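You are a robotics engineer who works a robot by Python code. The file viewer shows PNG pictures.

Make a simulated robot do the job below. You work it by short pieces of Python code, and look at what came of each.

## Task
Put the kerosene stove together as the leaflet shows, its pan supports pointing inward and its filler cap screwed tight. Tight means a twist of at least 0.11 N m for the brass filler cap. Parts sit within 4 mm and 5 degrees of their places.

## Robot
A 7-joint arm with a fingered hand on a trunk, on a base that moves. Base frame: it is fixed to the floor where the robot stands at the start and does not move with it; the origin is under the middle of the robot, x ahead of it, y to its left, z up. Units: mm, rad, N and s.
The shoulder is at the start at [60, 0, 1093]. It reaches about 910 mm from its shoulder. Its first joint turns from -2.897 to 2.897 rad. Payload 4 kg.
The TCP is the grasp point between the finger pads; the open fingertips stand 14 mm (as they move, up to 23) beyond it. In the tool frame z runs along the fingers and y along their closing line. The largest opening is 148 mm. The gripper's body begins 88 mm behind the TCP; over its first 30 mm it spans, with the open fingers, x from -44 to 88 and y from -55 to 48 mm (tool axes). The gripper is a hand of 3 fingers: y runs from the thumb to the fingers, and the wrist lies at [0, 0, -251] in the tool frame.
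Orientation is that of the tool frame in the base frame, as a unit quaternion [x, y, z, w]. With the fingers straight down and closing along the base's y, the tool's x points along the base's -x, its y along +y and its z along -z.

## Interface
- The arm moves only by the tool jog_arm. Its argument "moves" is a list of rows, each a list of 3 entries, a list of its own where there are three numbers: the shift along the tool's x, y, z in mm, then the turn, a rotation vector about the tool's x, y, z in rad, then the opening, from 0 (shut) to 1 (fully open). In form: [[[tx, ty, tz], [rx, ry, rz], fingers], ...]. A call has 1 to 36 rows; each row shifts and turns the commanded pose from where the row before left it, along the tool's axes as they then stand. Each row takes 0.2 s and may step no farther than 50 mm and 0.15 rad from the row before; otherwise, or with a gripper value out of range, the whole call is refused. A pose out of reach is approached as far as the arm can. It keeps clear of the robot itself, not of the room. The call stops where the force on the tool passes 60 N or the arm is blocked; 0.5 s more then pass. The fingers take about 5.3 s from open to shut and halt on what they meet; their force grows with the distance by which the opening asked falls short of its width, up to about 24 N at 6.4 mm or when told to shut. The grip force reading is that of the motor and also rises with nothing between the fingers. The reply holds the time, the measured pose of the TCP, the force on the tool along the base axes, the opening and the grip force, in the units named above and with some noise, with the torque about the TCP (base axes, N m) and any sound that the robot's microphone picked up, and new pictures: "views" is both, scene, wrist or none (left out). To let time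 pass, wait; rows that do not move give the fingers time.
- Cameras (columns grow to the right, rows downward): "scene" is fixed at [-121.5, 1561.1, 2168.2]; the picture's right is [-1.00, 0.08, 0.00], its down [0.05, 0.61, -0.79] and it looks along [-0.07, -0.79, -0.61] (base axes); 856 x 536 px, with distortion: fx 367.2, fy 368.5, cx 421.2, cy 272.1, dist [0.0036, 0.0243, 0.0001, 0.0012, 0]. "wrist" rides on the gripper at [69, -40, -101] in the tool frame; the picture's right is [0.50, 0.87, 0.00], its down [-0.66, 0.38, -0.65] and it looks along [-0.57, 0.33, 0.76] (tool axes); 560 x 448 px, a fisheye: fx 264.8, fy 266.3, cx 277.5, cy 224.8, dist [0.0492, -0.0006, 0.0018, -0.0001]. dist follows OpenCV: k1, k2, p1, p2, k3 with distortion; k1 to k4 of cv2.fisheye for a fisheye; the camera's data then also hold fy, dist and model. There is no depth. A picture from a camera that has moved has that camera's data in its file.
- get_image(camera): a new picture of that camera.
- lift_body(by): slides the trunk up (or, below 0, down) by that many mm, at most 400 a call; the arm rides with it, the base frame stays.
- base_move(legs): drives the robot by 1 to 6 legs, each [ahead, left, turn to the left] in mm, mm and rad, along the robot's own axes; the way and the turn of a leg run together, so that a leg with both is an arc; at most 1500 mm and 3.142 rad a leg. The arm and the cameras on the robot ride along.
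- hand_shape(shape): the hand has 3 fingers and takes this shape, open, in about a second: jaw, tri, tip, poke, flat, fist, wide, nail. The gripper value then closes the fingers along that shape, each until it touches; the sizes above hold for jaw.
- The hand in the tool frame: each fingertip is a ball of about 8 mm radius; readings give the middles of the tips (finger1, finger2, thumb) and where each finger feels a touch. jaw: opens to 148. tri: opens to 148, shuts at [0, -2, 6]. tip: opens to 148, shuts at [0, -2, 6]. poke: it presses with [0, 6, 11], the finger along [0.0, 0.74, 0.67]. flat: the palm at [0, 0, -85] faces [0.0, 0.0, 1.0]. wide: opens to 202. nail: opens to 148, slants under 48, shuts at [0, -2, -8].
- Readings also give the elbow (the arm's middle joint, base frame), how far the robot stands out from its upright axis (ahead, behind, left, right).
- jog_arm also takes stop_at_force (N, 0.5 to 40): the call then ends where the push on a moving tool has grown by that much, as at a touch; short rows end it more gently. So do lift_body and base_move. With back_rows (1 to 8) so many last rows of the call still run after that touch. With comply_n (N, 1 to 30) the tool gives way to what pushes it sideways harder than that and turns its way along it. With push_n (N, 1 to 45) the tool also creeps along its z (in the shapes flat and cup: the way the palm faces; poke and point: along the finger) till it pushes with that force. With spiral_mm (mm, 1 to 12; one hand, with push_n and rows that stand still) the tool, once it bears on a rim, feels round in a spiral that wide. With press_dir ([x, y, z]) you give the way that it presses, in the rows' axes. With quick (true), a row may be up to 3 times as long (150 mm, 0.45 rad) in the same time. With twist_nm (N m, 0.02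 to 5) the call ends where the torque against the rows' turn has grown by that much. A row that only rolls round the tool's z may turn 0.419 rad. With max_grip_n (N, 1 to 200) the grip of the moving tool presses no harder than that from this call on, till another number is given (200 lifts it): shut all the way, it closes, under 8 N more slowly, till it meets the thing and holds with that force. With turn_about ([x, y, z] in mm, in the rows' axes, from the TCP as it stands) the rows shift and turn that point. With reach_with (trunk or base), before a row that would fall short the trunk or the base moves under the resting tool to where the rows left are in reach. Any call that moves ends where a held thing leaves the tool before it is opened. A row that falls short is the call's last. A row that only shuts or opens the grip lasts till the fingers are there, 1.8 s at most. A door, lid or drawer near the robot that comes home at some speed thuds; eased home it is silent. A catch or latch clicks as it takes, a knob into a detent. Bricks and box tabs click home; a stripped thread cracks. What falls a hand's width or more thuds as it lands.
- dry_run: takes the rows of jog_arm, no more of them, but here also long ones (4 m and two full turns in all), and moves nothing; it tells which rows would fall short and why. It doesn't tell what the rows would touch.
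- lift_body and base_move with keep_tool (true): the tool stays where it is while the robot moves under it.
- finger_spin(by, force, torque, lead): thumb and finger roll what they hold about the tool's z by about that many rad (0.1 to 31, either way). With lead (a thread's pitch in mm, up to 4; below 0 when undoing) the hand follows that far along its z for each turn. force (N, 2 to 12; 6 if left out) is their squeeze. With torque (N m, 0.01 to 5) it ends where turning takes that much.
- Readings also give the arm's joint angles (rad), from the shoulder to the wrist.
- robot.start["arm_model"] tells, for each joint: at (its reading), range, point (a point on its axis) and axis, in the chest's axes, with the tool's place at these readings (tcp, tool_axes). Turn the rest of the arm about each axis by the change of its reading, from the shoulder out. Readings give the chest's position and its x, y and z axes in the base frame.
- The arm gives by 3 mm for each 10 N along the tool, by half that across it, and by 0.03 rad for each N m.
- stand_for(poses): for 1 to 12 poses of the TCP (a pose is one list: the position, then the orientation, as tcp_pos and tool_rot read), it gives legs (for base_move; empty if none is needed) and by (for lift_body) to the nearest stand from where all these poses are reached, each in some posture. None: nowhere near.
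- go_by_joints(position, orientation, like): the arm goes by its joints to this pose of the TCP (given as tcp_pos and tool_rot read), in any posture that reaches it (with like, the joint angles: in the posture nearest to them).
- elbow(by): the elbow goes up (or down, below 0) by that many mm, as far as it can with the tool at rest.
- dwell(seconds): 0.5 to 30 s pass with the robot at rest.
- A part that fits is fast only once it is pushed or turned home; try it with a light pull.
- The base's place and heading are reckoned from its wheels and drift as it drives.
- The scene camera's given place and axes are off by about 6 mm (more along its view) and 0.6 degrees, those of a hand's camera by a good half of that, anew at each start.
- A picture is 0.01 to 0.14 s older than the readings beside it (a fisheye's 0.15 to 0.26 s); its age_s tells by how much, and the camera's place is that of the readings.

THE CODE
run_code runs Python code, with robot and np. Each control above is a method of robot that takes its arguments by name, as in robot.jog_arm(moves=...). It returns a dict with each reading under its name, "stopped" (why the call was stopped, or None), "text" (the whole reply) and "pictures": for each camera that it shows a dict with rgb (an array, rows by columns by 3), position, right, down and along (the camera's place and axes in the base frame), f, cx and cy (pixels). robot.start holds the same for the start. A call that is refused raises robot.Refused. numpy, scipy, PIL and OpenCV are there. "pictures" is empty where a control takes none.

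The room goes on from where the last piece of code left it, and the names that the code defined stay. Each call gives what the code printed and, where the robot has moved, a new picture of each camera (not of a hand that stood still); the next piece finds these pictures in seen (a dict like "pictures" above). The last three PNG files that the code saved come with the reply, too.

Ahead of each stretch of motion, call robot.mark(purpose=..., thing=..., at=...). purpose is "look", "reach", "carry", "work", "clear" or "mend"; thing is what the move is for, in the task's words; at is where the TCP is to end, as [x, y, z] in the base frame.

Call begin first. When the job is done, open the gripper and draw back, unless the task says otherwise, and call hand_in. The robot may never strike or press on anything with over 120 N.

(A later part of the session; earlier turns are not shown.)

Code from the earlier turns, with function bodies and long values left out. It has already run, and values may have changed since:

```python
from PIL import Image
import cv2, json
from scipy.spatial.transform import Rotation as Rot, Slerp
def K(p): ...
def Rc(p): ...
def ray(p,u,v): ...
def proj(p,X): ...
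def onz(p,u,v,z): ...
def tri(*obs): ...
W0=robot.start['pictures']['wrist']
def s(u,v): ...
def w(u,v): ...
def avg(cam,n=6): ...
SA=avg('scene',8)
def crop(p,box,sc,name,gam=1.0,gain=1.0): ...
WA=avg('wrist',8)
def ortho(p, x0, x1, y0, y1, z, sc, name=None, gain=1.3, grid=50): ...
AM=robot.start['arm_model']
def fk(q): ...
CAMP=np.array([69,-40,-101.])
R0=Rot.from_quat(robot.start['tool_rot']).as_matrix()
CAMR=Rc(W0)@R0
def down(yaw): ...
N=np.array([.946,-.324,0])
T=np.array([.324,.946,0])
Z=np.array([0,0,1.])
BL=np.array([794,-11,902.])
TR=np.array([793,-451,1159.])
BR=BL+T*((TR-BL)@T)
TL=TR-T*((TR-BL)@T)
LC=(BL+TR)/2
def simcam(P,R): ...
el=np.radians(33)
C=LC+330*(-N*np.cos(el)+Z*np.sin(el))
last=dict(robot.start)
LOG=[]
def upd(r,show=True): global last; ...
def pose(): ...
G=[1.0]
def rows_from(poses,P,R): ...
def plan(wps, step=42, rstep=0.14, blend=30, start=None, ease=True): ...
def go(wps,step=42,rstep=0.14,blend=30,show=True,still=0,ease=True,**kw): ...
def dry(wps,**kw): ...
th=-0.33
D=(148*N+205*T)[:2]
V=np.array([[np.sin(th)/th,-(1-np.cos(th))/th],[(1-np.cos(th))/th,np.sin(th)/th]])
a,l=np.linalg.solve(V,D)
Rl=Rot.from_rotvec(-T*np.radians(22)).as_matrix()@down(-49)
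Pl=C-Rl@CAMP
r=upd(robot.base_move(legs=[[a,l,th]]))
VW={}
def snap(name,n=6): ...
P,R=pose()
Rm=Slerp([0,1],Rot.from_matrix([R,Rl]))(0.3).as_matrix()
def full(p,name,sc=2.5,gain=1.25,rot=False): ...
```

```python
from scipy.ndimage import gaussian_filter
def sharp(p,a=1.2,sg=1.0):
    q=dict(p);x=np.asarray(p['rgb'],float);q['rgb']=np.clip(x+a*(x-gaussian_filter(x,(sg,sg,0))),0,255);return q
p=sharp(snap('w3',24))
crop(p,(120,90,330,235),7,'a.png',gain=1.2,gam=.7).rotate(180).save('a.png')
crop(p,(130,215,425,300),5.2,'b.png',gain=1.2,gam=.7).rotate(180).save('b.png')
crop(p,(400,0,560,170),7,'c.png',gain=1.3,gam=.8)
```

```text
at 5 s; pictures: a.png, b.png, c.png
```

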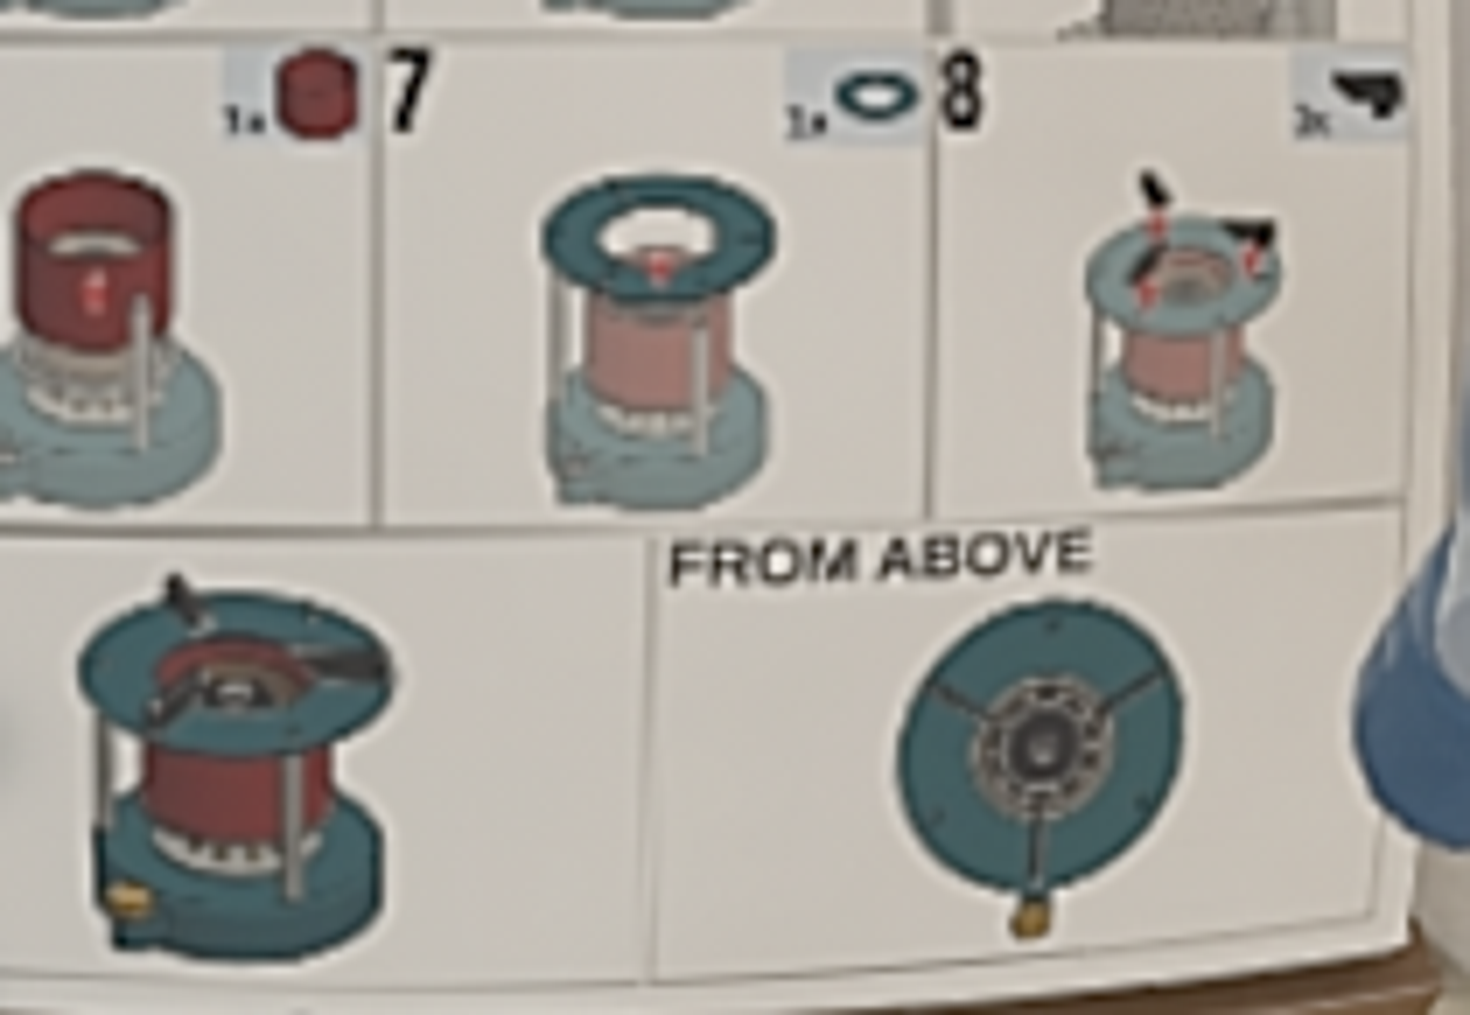

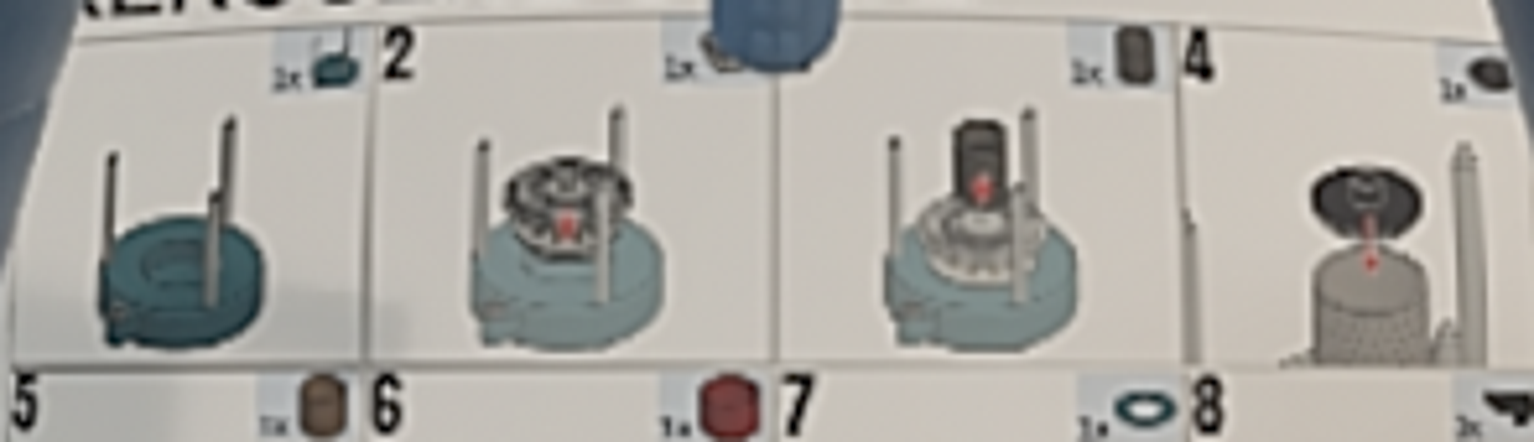

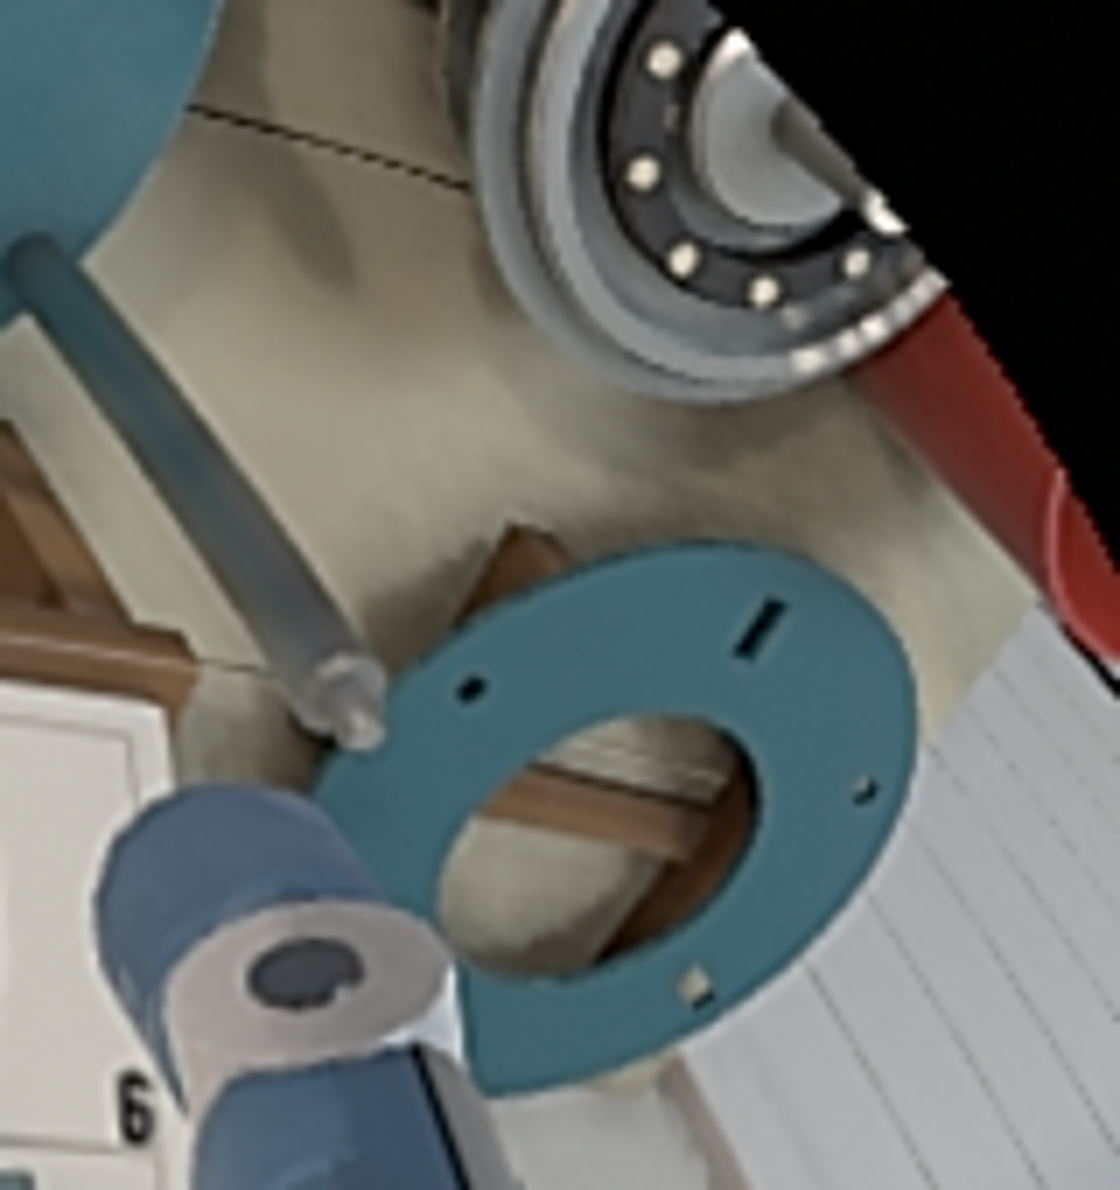

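```python
crop(sharp(VW['w1'],.8),(300,200,430,335),9,'a.png',gain=1.4,gam=.8)
crop(sharp(WA,.8),(270,255,370,355),11,'b.png',gain=1.4,gam=.8)
crop(sharp(SA,.8),(215,270,295,340),14,'c.png',gain=1.8,gam=.8)
```

```text
at 5 s; pictures: a.png, b.png, c.png
```

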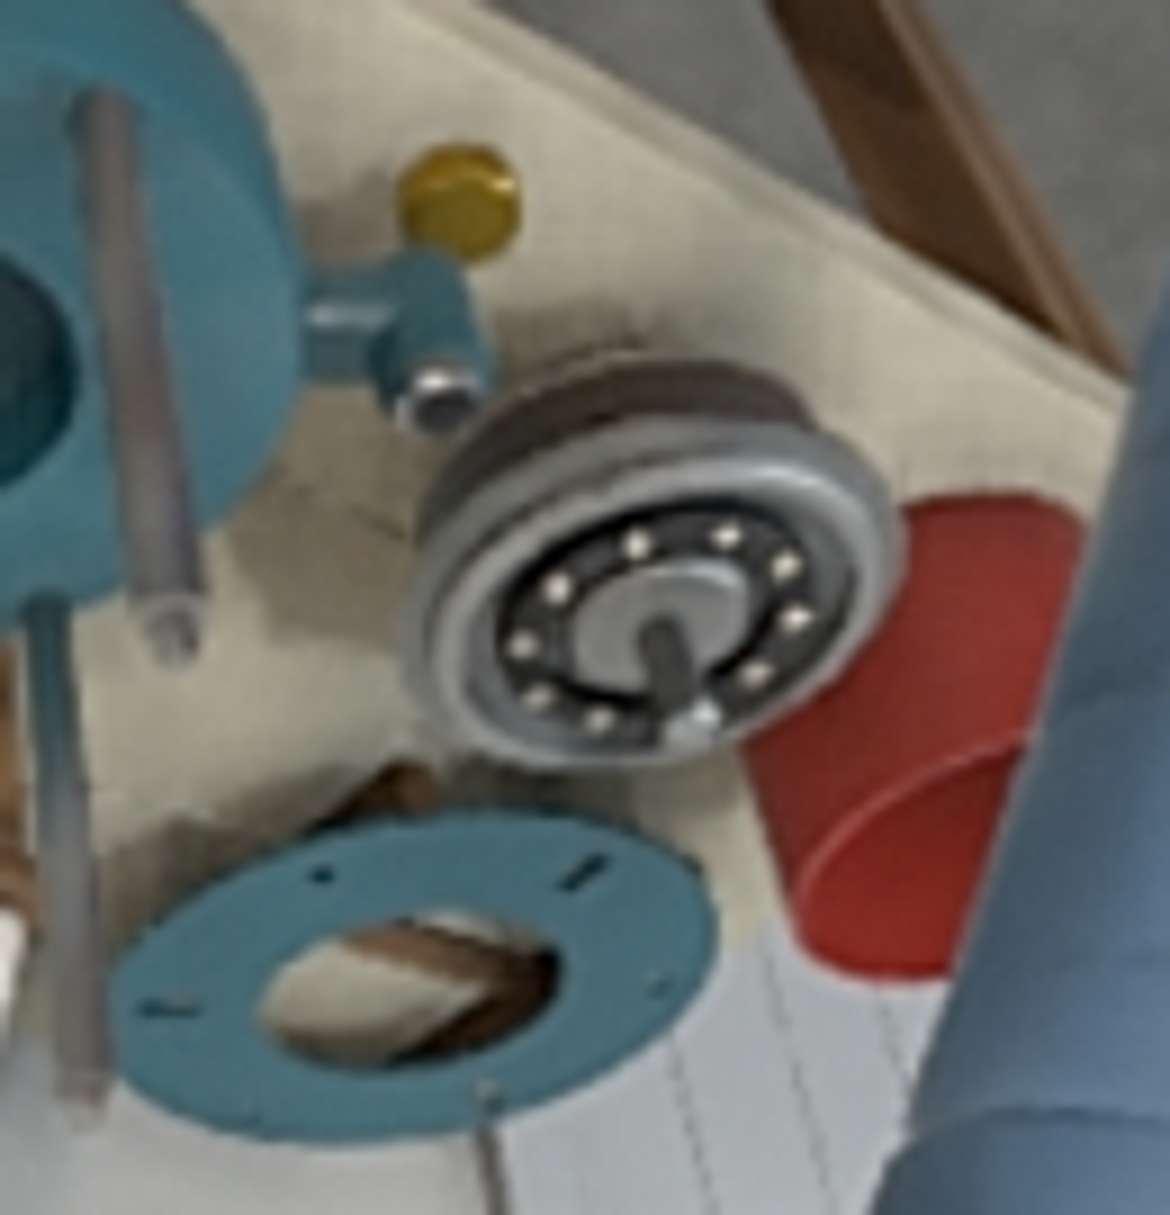

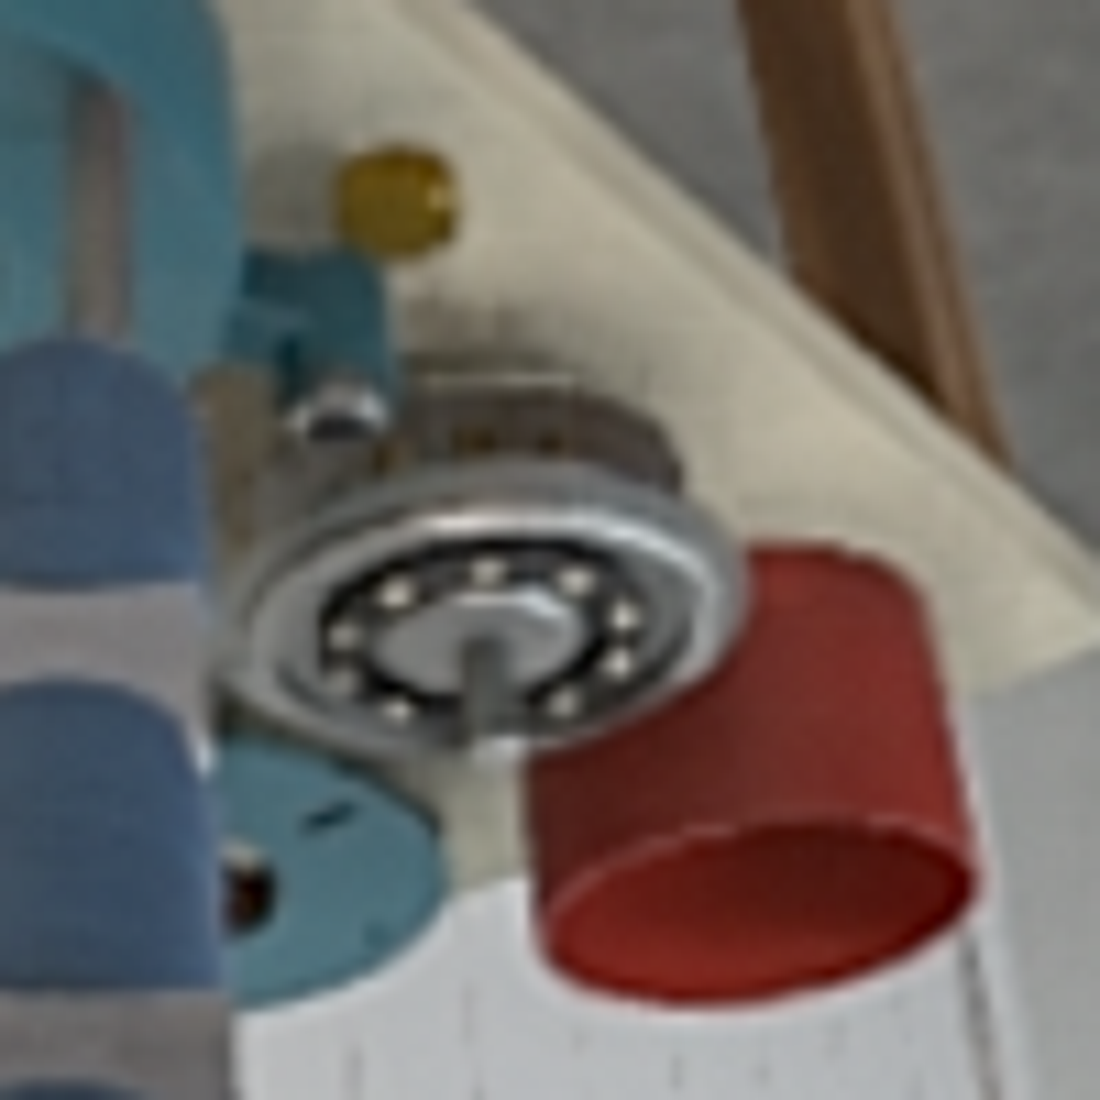

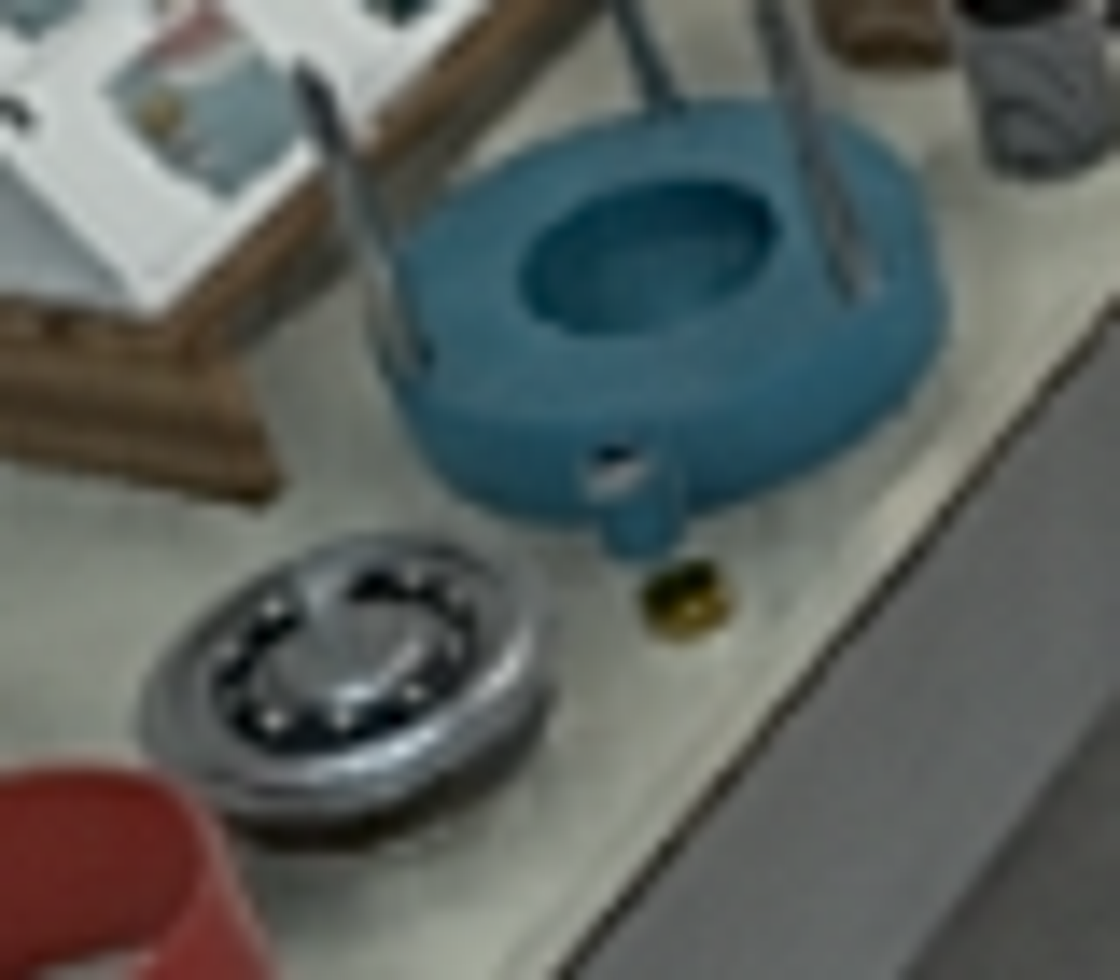

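```python
for n,p in VW.items():
    print(n,p['R'].T@(p['position']-p['P']),(Rc(p)@p['R']).ravel())
def circ(c,r,n=90,ax=(0,0,1)):
    ax=np.array(ax,float);ax/=np.linalg.norm(ax)
    e1=np.array([1,0,0.])-ax*ax[0];e1/=np.linalg.norm(e1);e2=np.cross(ax,e1)
    a=np.linspace(0,2*np.pi,n,endpoint=False)
    return np.array(c,float)+r*(np.outer(np.cos(a),e1)+np.outer(np.sin(a),e2))
def sph(p,c,r,n=40):
    d=np.array(c)-p['position'];D=np.linalg.norm(d);d/=D
    return circ(np.array(c)-d*r*r/D,r*np.sqrt(1-r*r/D/D),n,d)
COL=[(255,0,0),(0,255,0),(255,255,0),(0,255,255),(255,0,255),(255,255,255),(255,128,0)]
def over(p,sets,box=None,sc=None,name=None,gain=1.35,gam=.8,sh=.7,pad=15,size=1100,ticks=True):
    if box is None:
        uv=np.vstack([proj(p,S) for S in sets]);H,W=p['rgb'].shape[:2]
        box=(max(0,int(uv[:,0].min()-pad)),max(0,int(uv[:,1].min()-pad)),min(W,int(uv[:,0].max()+pad)),min(H,int(uv[:,1].max()+pad)))
    if sc is None: sc=max(1,int(size/max(box[2]-box[0],box[3]-box[1])))
    a=np.array(crop(sharp(p,sh),box,sc,'/tmp/x.bmp',gam,gain)).copy()
    for i,S in enumerate(sets):
        for u,v in proj(p,S):
            cv2.circle(a,(int(round(((u+.5-box[0])*sc-.5)*4)),int(round(((v+.5-box[1])*sc-.5)*4))),5,COL[i%7],-1,cv2.LINE_AA,2)
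    if ticks:
        st=10 if sc>=5 else 20
        for u in range(-(-box[0]//st)*st,box[2],st):
            x=int((u+.5-box[0])*sc);cv2.line(a,(x,0),(x,8),(255,255,0),1);cv2.putText(a,str(u),(x-12,20),0,.4,(255,255,0),1)
        for v in range(-(-box[1]//st)*st,box[3],st):
            y=int((v+.5-box[1])*sc);cv2.line(a,(0,y),(8,y),(255,255,0),1);cv2.putText(a,str(v),(10,y+4),0,.4,(255,255,0),1)
    if name: Image.fromarray(a).save(name);print(name,box,sc)
    return a
def cat(ims,name,cols=None):
    cols=cols or len(ims);rows=[ims[i:i+cols] for i in range(0,len(ims),cols)]
    Hs=[max(a.shape[0] for a in r) for r in rows];W=max(sum(a.shape[1] for a in r) for r in rows)
    o=np.zeros((sum(Hs),W,3),np.uint8);y=0
    for r,h in zip(rows,Hs):
        x=0
        for a in r:o[y:y+a.shape[0],x:x+a.shape[1]]=a;x+=a.shape[1]
        y+=h
    Image.fromarray(o).save(name)
p=VW['w3']
cat([over(p,[sph(p,p['P']+p['R']@np.array(t),8)],size=500) for t in last['fingertips']],'a.png')
over(VW['w2'],[],(250,55,430,255),6,'b.png')
over(VW['w3'],[],(250,0,480,125),6,'c.png');
```

```text
w1 [  69.33   -40.806 -100.2  ] [ 0.502  0.865 -0.001 -0.655  0.379 -0.654 -0.565  0.329  0.757]
w2 [ 69.555 -39.88  -96.426] [ 0.5    0.866 -0.    -0.655  0.378 -0.654 -0.566  0.327  0.756]
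w3 [ 70.862 -43.177 -99.612] [ 0.501  0.865 -0.002 -0.654  0.377 -0.655 -0.566  0.33   0.755]
b.png (250, 55, 430, 255) 6
c.png (250, 0, 480, 125) 6
at 5 s; pictures: a.png, b.png, c.png
```

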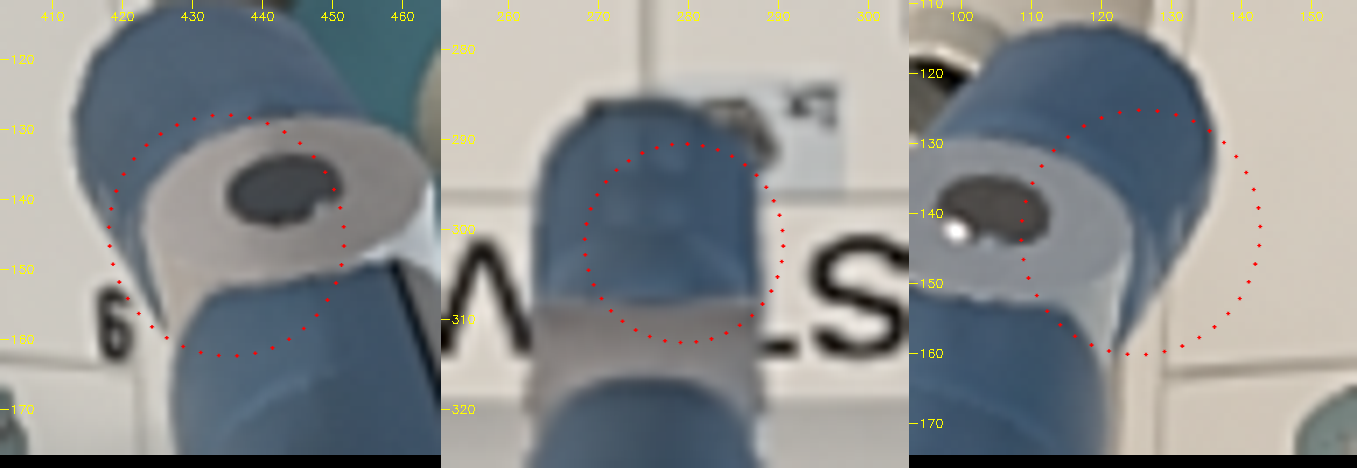

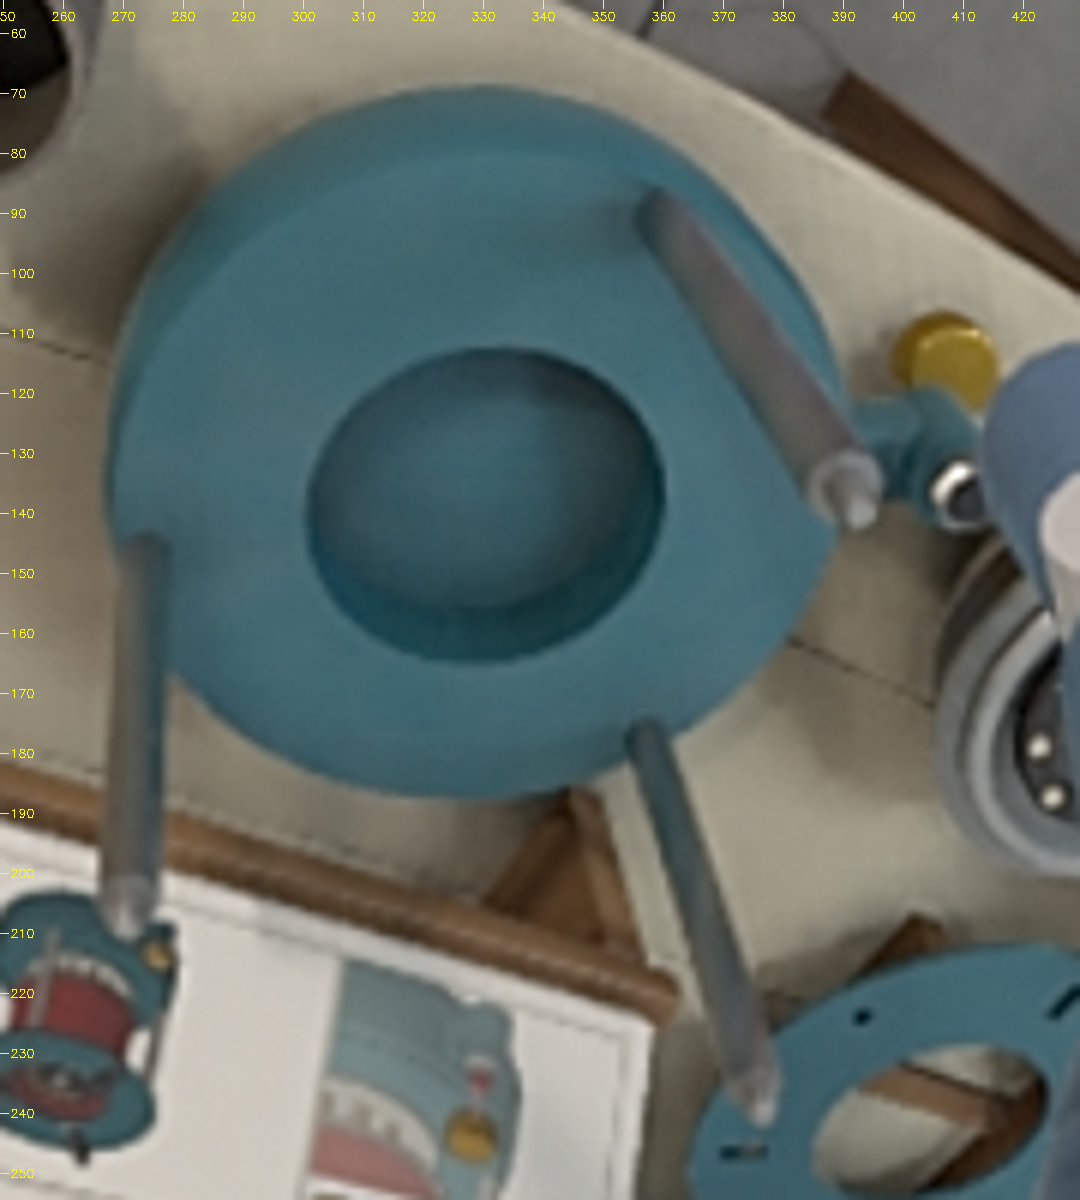

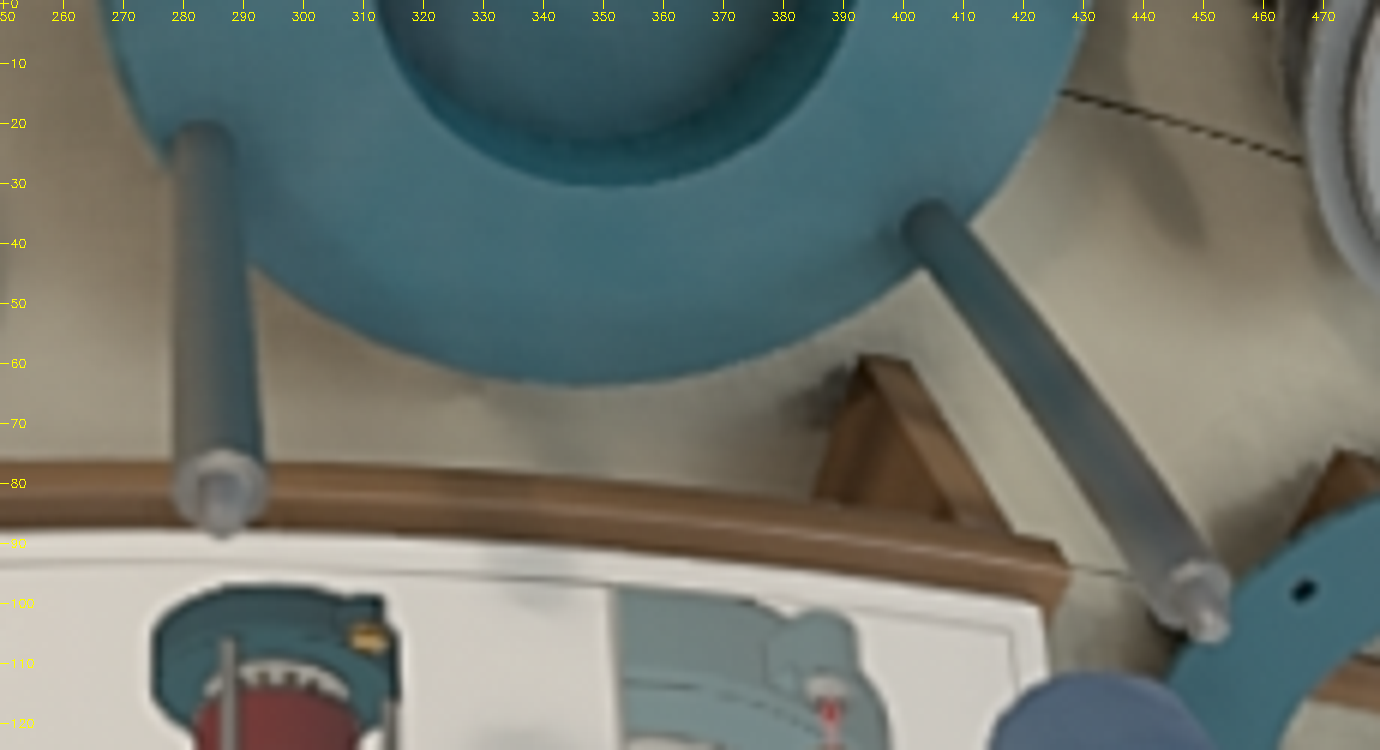

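```python
for i in range(5):
    p=robot.get_image(camera='wrist')['pictures']['wrist'];print(p['position'],p['along'],p['age_s'])
print(seen['wrist']['position'])
for i in range(2):
    r=upd(robot.dwell(seconds=.5),False);P,R=pose();p=robot.get_image(camera='wrist')['pictures']['wrist']
    print(r['tcp_pos'],r['tool_rot'],r['joint angles'],r['chest position'],r['chest axes'],r['robot x, y, heading'],R.T@(p['position']-P),p['position'])
print(r['text'])
```

```text
[ 531.  -141.2 1206.6] [ 0.843 -0.286 -0.456] 0.17
[ 531.  -141.2 1206.6] [ 0.843 -0.286 -0.456] 0.17
[ 531.  -141.2 1206.6] [ 0.843 -0.286 -0.456] 0.17
[ 531.  -141.2 1206.6] [ 0.843 -0.286 -0.456] 0.17
[ 531.  -141.2 1206.6] [ 0.843 -0.286 -0.456] 0.17
[ 531.  -141.2 1206.6]
[639.1, -176.3, 1145.2] [0.406, 0.894, 0.02, 0.19] [0.077, 0.126, -0.387, 1.707, 0.262, 0.986, -1.616] [205.0, 148.1, 1093.1] [[0.9446, -0.3281, 0.0], [0.3281, 0.9446, 0.0], [0.0, 0.0, 1.0]] [202.9, 148.1, -0.34] [  70.683  -42.544 -100.246] [ 530.6 -141.1 1207.2]
[639.1, -176.4, 1145.3] [0.406, 0.894, 0.02, 0.19] [0.077, 0.126, -0.387, 1.707, 0.262, 0.986, -1.616] [205.0, 148.1, 1093.1] [[0.9446, -0.3281, 0.0], [0.3281, 0.9446, 0.0], [0.0, 0.0, 1.0]] [202.9, 148.1, -0.34] [  70.789  -42.496 -100.165] [ 530.6 -141.1 1207.2]
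t: 6.3
tcp_pos: [639.1, -176.4, 1145.3]
tool_rot: [0.406, 0.894, 0.02, 0.19]
force: [0.1, 0.1, 0.1]
mean force: [0.29, 0.36, 0.13]
ft_torque: [0.03, 0.0, 0.02]
finger_gap: 147.6
grip_force: 0.1
shape: jaw
fingertips: [[70.8, 41.6, 5.4], [-70.7, 40.8, 5.7], [0.2, -82.3, 5.4]]
joint angles: [0.077, 0.126, -0.387, 1.707, 0.262, 0.986, -1.616]
elbow: [323.1, 86.5, 1426.2]
trunk travel left (down, up): [-528.0, 62.0]
robot x, y, heading: [202.9, 148.1, -0.34]
stands out: [605.0, 321.0, 321.0, 307.0]
chest position: [205.0, 148.1, 1093.1]
chest axes: [[0.9446, -0.3281, 0.0], [0.3281, 0.9446, 0.0], [0.0, 0.0, 1.0]]
at 6 s; pictures: scene, wrist
```

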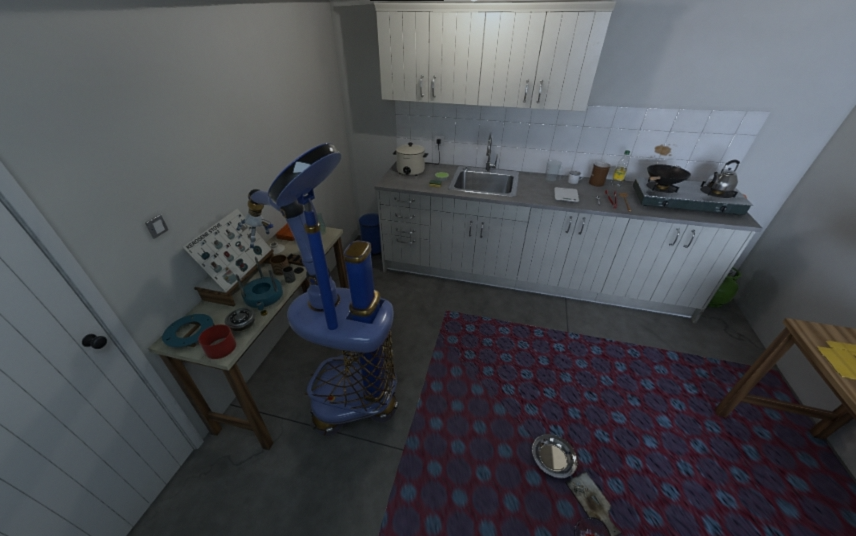

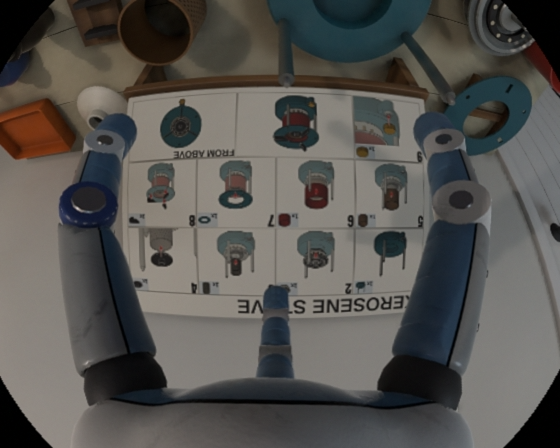

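```python
def fkb(r):
    P,R,pts=fk(r['joint angles']);A=np.array(r['chest axes']).T
    return A@P+r['chest position'],A@R
for r in [robot.start]+LOG:
    P,R=fkb(r);Rr=Rot.from_quat(r['tool_rot']).as_matrix()
    print(r['t'],r['chest position'],'read-fk',np.array(r['tcp_pos'])-P,Rot.from_matrix(Rr@R.T).as_rotvec()*1000)
for pp,r in [(W0,robot.start),(WA,robot.start),(VW['w1'],LOG[0]),(VW['w2'],LOG[1]),(VW['w3'],LOG[2]),(p,LOG[-1])]:
    P,R=fkb(r);Rr=Rot.from_quat(r['tool_rot']).as_matrix();print('cam in fk tool',R.T@(pp['position']-P),'base diff',pp['position']-P-R@CAMP,pp['position']-r['tcp_pos']-Rr@CAMP)
print(Pl)
```

```text
0.0 [0.8, -0.0, 1092.9] read-fk [-0.582  0.937  0.106] [-1.324 -2.761  2.608]
1.9 [204.1, 147.4, 1092.0] read-fk [-0.747 -0.275  0.649] [-2.013  0.63   0.084]
3.8 [204.5, 147.8, 1092.0] read-fk [0.017 0.555 2.095] [-1.044 -1.854  0.556]
5.3 [205.1, 148.1, 1093.1] read-fk [ 0.689 -0.384  0.055] [-1.028  0.545 -3.112]
5.8 [205.0, 148.1, 1093.1] read-fk [ 0.159 -0.657  0.221] [-0.628 -0.021 -1.841]
6.3 [205.0, 148.1, 1093.1] read-fk [ 0.159 -0.757  0.321] [-0.628 -0.021 -1.841]
cam in fk tool [ 69.732 -40.774 -99.107] base diff [-0.734 -0.771 -1.893] [ 0.022 -1.662 -1.862]
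cam in fk tool [ 69.732 -40.774 -99.107] base diff [-0.734 -0.771 -1.893] [ 0.022 -1.662 -1.862]
cam in fk tool [  69.947  -41.103 -100.93 ] base diff [-1.26  -0.732 -0.07 ] [-0.577 -0.652 -0.8  ]
cam in fk tool [ 69.752 -39.341 -98.361] base diff [-0.068  0.904 -2.665] [ 0.092  0.303 -4.598]
cam in fk tool [ 70.346 -42.555 -99.391] base diff [-2.079 -0.909 -2.409] [-2.91  -0.923 -2.484]
cam in fk tool [  70.176  -42.626 -100.298] base diff [-2.346 -0.98  -1.531] [-2.565 -0.459 -1.827]
[ 637.439 -177.539 1146.46 ]
at 6 s; pictures: none, as the robot has not moved
```

```python
print(LOG[1]['tcp_pos'])
print(tri((VW['w1'],300+692/9-.5,200+725/9-.5),(WA,270+490/11-.5,255+750/11-.5),(SA,215+320/14-.5,270+592/14-.5)))
robot.mark(purpose='reach',thing='burner',at=[686,143,900])
go([([686,143,1060],down(-111),0.85)]);snap('w4')
full(VW['w4'],'a.png')
```

```text
[521.8, -169.9, 1153.1]
(array([688.9, 145.2, 893.2]), [2.0, 3.7, 2.7])
t: 8.9
tcp_pos: [685.1, 143.6, 1058.5]
tool_rot: [0.825, 0.565, -0.003, 0.002]
force: [-0.2, -0.5, 0.2]
ft_torque: [-0.02, 0.01, -0.01]
finger_gap: 125.9
grip_force: 0.0
shape: jaw
fingertips: [[61.9, 35.7, 6.6], [-61.7, 35.8, 5.9], [0.1, -70.7, 5.4]]
joint angles: [-0.463, 0.243, -0.103, 1.761, 0.017, 1.141, 0.391]
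joints allow a turn about the tool's z of: [2.793, -3.491]
chest position: [205.0, 148.1, 1093.1]
--
at 9 s; pictures: scene, wrist, a.png
```

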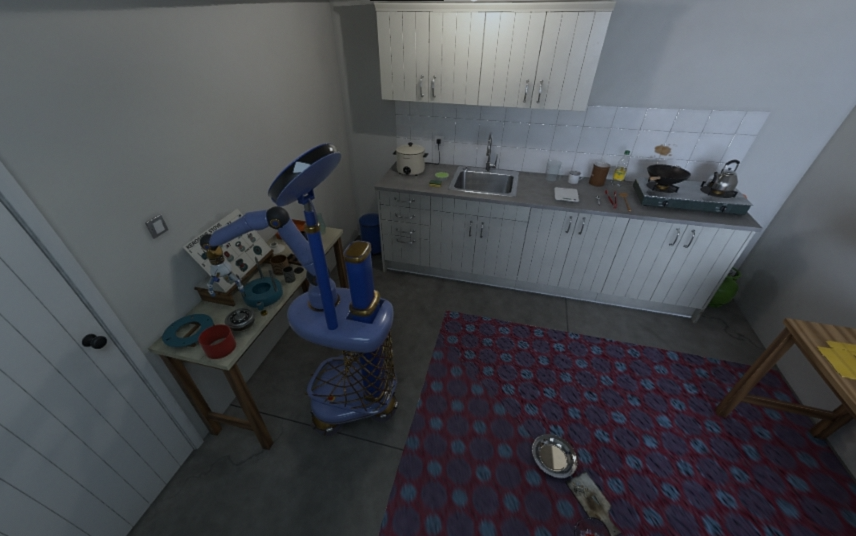

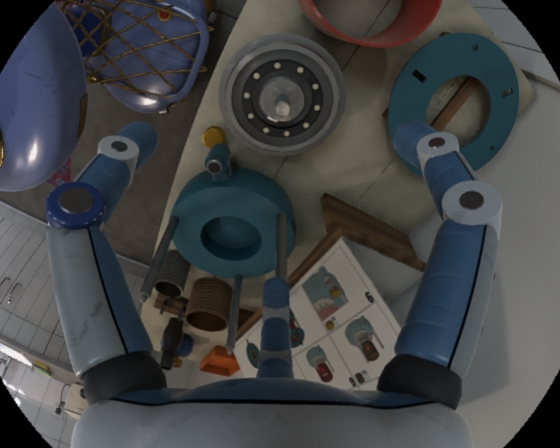

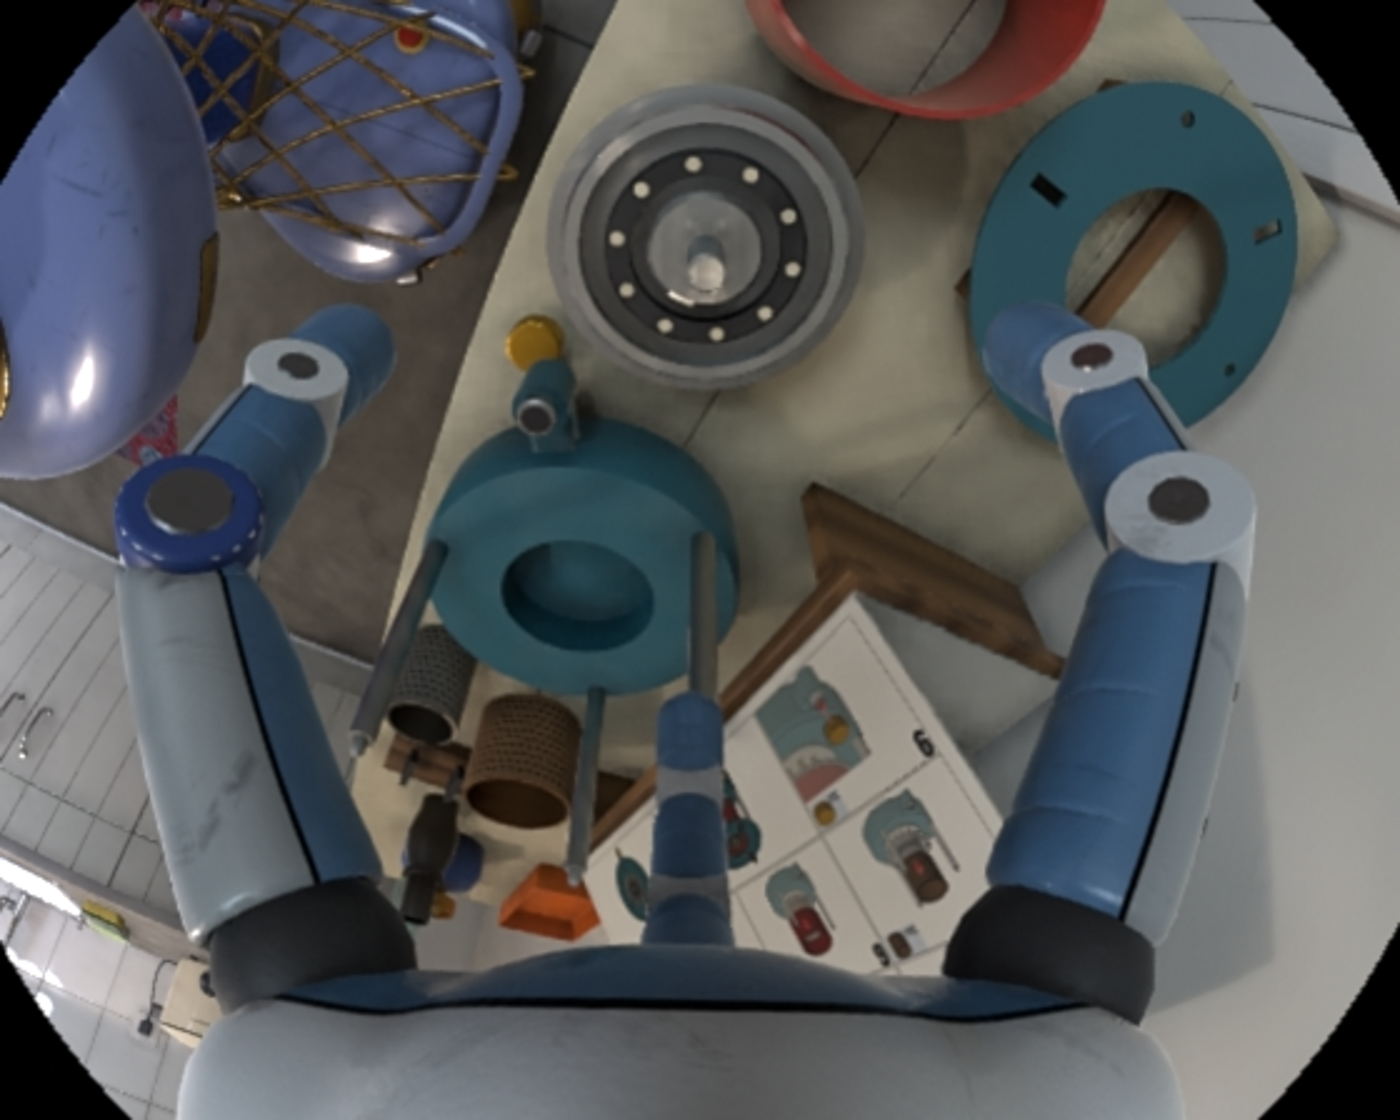

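```python
from scipy.ndimage import map_coordinates
from scipy.optimize import least_squares
def samp(p,uv):
    if 'spl' not in p:
        from scipy.ndimage import spline_filter
        p['spl']=[spline_filter(np.asarray(p['rgb'],float)[:,:,k]) for k in range(3)]
    return np.stack([map_coordinates(p['spl'][k],[uv[...,1],uv[...,0]],order=3,prefilter=False,mode='nearest') for k in range(3)],-1)
def edges(p,c,r,srch=3,n=72,thr=3,arc=None,wt=None,ax=(0,0,1)):
    # wt: colour weights, gradient outward must be positive; None: magnitude
    A=proj(p,circ(c,r,n,ax));B=proj(p,circ(c,r+.5,n,ax))
    t=np.roll(A,-1,0)-np.roll(A,1,0);nn=np.c_[t[:,1],-t[:,0]];nn/=np.linalg.norm(nn,axis=1)[:,None];nn*=np.sign(((B-A)*nn).sum(1))[:,None]
    ss=np.arange(-srch,srch+.01,.1);out=[];H,W=p['rgb'].shape[:2]
    for i in range(n):
        if arc is not None and not any((i*360/n-a0)%360<=(a1-a0)%360 for a0,a1 in arc): continue
        if not(3<A[i,0]<W-4 and 3<A[i,1]<H-4): continue
        if p['model']=='fisheye' and np.hypot(A[i,0]-277.5,A[i,1]-224.8)>310: continue
        uv=A[i]+np.outer(ss,nn[i]);g=samp(p,uv+.5*nn[i])-samp(p,uv-.5*nn[i])
        m=np.linalg.norm(g,axis=1) if wt is None else g@np.array(wt,float)
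        j=m.argmax()
        if 0<j<len(ss)-1 and m[j]>thr: out.append(uv[j])
    return np.array(out).reshape(-1,2)
def rays(p,uv):
    uv=np.atleast_2d(uv)
    if p['model']!='fisheye': return np.array([ray(p,*q)[1] for q in uv])
    x=(uv[:,0]-p['cx'])/p['f'];y=(uv[:,1]-p['cy'])/p['fy'];rd=np.maximum(np.hypot(x,y),1e-9);th=rd.copy();k=p['dist']
    for _ in range(5): th=th-(th*(1+k[0]*th**2+k[1]*th**4+k[2]*th**6+k[3]*th**8)-rd)/(1+3*k[0]*th**2+5*k[1]*th**4+7*k[2]*th**6+9*k[3]*th**8)
    return np.c_[np.sin(th)*x/rd,np.sin(th)*y/rd,np.cos(th)]@Rc(p)
def cres(p,uv,c,r,ax=(0,0,1)):
    if len(uv)==0: return np.zeros(0)
    ax=np.array(ax,float);ax/=np.linalg.norm(ax);c=np.array(c,float)
    d=rays(p,uv);X=p['position']+d*(((c-p['position'])@ax)/(d@ax))[:,None]
    e=X-c;e/=np.linalg.norm(e,axis=1)[:,None];Q=c+r*e;A=proj(p,Q);t=proj(p,Q+.1*np.cross(ax,e))-A
    nn=np.c_[t[:,1],-t[:,0]];nn/=np.linalg.norm(nn,axis=1)[:,None]
    return ((uv-A)*nn).sum(1)
def blob(p,uv,rad=3,sign=1):
    g=np.asarray(p['rgb'],float).mean(2)*sign;u,v=uv
    for _ in range(4):
        U,Vv=np.meshgrid(np.arange(int(u)-rad-1,int(u)+rad+3),np.arange(int(v)-rad-1,int(v)+rad+3));m=np.hypot(U-u,Vv-v)<=rad+.3
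        a=g[Vv,U];w_=np.clip(a-(a[m].max()*.45+a[m].min()*.55),0,None)*m;u,v=(w_*U).sum()/w_.sum(),(w_*Vv).sum()/w_.sum()
    return np.array([u,v])
def px3(p,uv,z=None):
    d=rays(p,uv);return p['position']+d*(200 if z is None else ((z-p['position'][2])/d[:,2])[:,None])
def fitc(views,c,r,srch=(5,2.5,1.5),fix={},verbose=True,**kw):
    x=np.r_[c,r].astype(float)
    for k,v in fix.items(): x[k]=v
    fr=[i for i in range(4) if i not in fix]
    for s_ in srch:
        E=[edges(p,x[:3],x[3],s_,**kw) for p in views]
        def f(y):
            xx=x.copy();xx[fr]=y;return np.concatenate([cres(p,e,xx[:3],xx[3]) for p,e in zip(views,E)])
        o=least_squares(f,x[fr],loss='cauchy',f_scale=max(.3,s_/6));x[fr]=o.x
    if verbose: print(x.round(2),'n',[len(e) for e in E],'med',np.median(abs(o.fun)).round(2))
    return x,E
def c3(p,uvs,z):
    X=px3(p,np.array(uvs,float),z);A=np.c_[2*X[:,:2],np.ones(len(X))];s_=np.linalg.lstsq(A,(X[:,:2]**2).sum(1),rcond=None)[0]
    return np.array([s_[0],s_[1],z]),np.sqrt(s_[2]+s_[0]**2+s_[1]**2)
w1,w2,w3,w4=[VW[k] for k in('w1','w2','w3','w4')]
CO={}  # circle observations: name -> dict(x=[cx,cy,cz,r], obs={view:uv})
def addc(name,view,c,r,**kw):
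    x,E=fitc([VW[view]],c,r,fix={2:c[2]},**kw);e=E[0];e=e[abs(cres(VW[view],e,x[:3],x[3]))<.5]
    CO.setdefault(name,dict(x=x,obs={}))['obs'][view]=e;return x
ims=[]
for v,uvs in [('w1',[(262,242),(308,242),(286,226),(286,257)]),('w2',[(300.5,140),(360,137),(332,112),(330,165)]),('w3',[(313,3),(325,22),(350,30.5),(375,24),(391,4)]),('w4',[(201,236),(261,240),(230,216),(232,260)])]:
    c,r=c3(VW[v],uvs,852);x=addc('well',v,c,r,srch=(2.5,1.5),wt=(1,1,1))
    ims.append(over(VW[v],[px3(VW[v],CO['well']['obs'][v])],size=350))
for v,uvs in [('w1',[(312,310),(350,289.5),(379,302),(340,326)]),('w2',[(365,248),(385,220),(425,211.5),(390,267),(420,260)]),('w3',[(460,95),(505,76.5),(530.5,100),(505,143),(472,156)]),('w4',[(388,112),(410,62),(462,33),(519,95),(490,160)])]:
    c,r=c3(VW[v],uvs,825);x=addc('ringo',v,c,r,srch=(3,1.5),wt=(1,0,-.3))
    ims.append(over(VW[v],[px3(VW[v],CO['ringo']['obs'][v])],size=350))
    x=addc('ringi',v,x[:3],x[3]*.49,srch=(3,1.5),wt=(1,0,-1))
cat(ims,'a.png',4)
for v in('w1','w3','w4'):
    uv={'w1':[(300+a/9-.5,200+b/9-.5) for a,b in[(638,545),(728,537),(787,564),(796,617),(757,673),(598,718),(540,696),(523,645),(558,588)]],
        'w3':[(400+a/7-.5,b/7-.5) for a,b in[(663,60),(643,172),(682,259),(764,290),(856,263)]],
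        'w4':[(a/2.5-.3,b/2.5-.3) for a,b in[(693,163),(751,175),(789,216),(793,270),(766,314),(716,334),(665,326),(626,290),(617,238),(641,189)]]}[v]
    uv=np.array([blob(VW[v],q,2 if v=='w1' else 4) for q in uv]);VW[v]['wick']=uv
    c,r=c3(VW[v],uv,855);X=px3(VW[v],uv,855)-c;print(v,c,r,np.degrees(np.arctan2(X[:,1],X[:,0])).round(0))
```

```text
[644.1  -83.68 852.    50.3 ] n [72] med 0.11
[643.52 -83.34 852.    50.2 ] n [72] med 0.1
[644.2  -83.03 852.    50.5 ] n [32] med 0.08
[640.8  -85.6  852.    50.38] n [72] med 0.1
[932.49 175.44 825.   115.39] n [69] med 0.32
numpy/_core/fromnumeric.py:3860: RuntimeWarning: Mean of empty slice.
  return _methods._mean(a, axis=axis, dtype=dtype,
numpy/_core/_methods.py:144: RuntimeWarning: invalid value encountered in scalar divide
  ret = ret.dtype.type(ret / rcount)
[932.49 175.44 825.    56.54] n [0] med nan
[931.92 175.73 825.   115.  ] n [48] med 0.19
[968.82  91.03 825.   153.74] n [12] med 0.14
[937.24 174.25 825.   114.43] n [50] med 0.18
[-64555.02  98986.25    825.   118603.66] n [0] med nan
[936.48 179.9  825.   113.11] n [57] med 0.26
[936.48 179.9  825.    55.42] n [0] med nan
w1 [696.84  152.136 855.   ] 40.51056592026208 [-145.  178.  143.  107.   72.   -1.  -36.  -74. -110.]
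w3 [693.137 152.278 855.   ] 40.284933331341215 [-109.  -73.  -38.   -1.   35.]
w4 [687.962 144.379 855.   ] 40.41239399903744 [ 107.   71.   35.   -1.  -37.  -73. -109. -145.  179.  143.]
at 9 s; pictures: a.png
```

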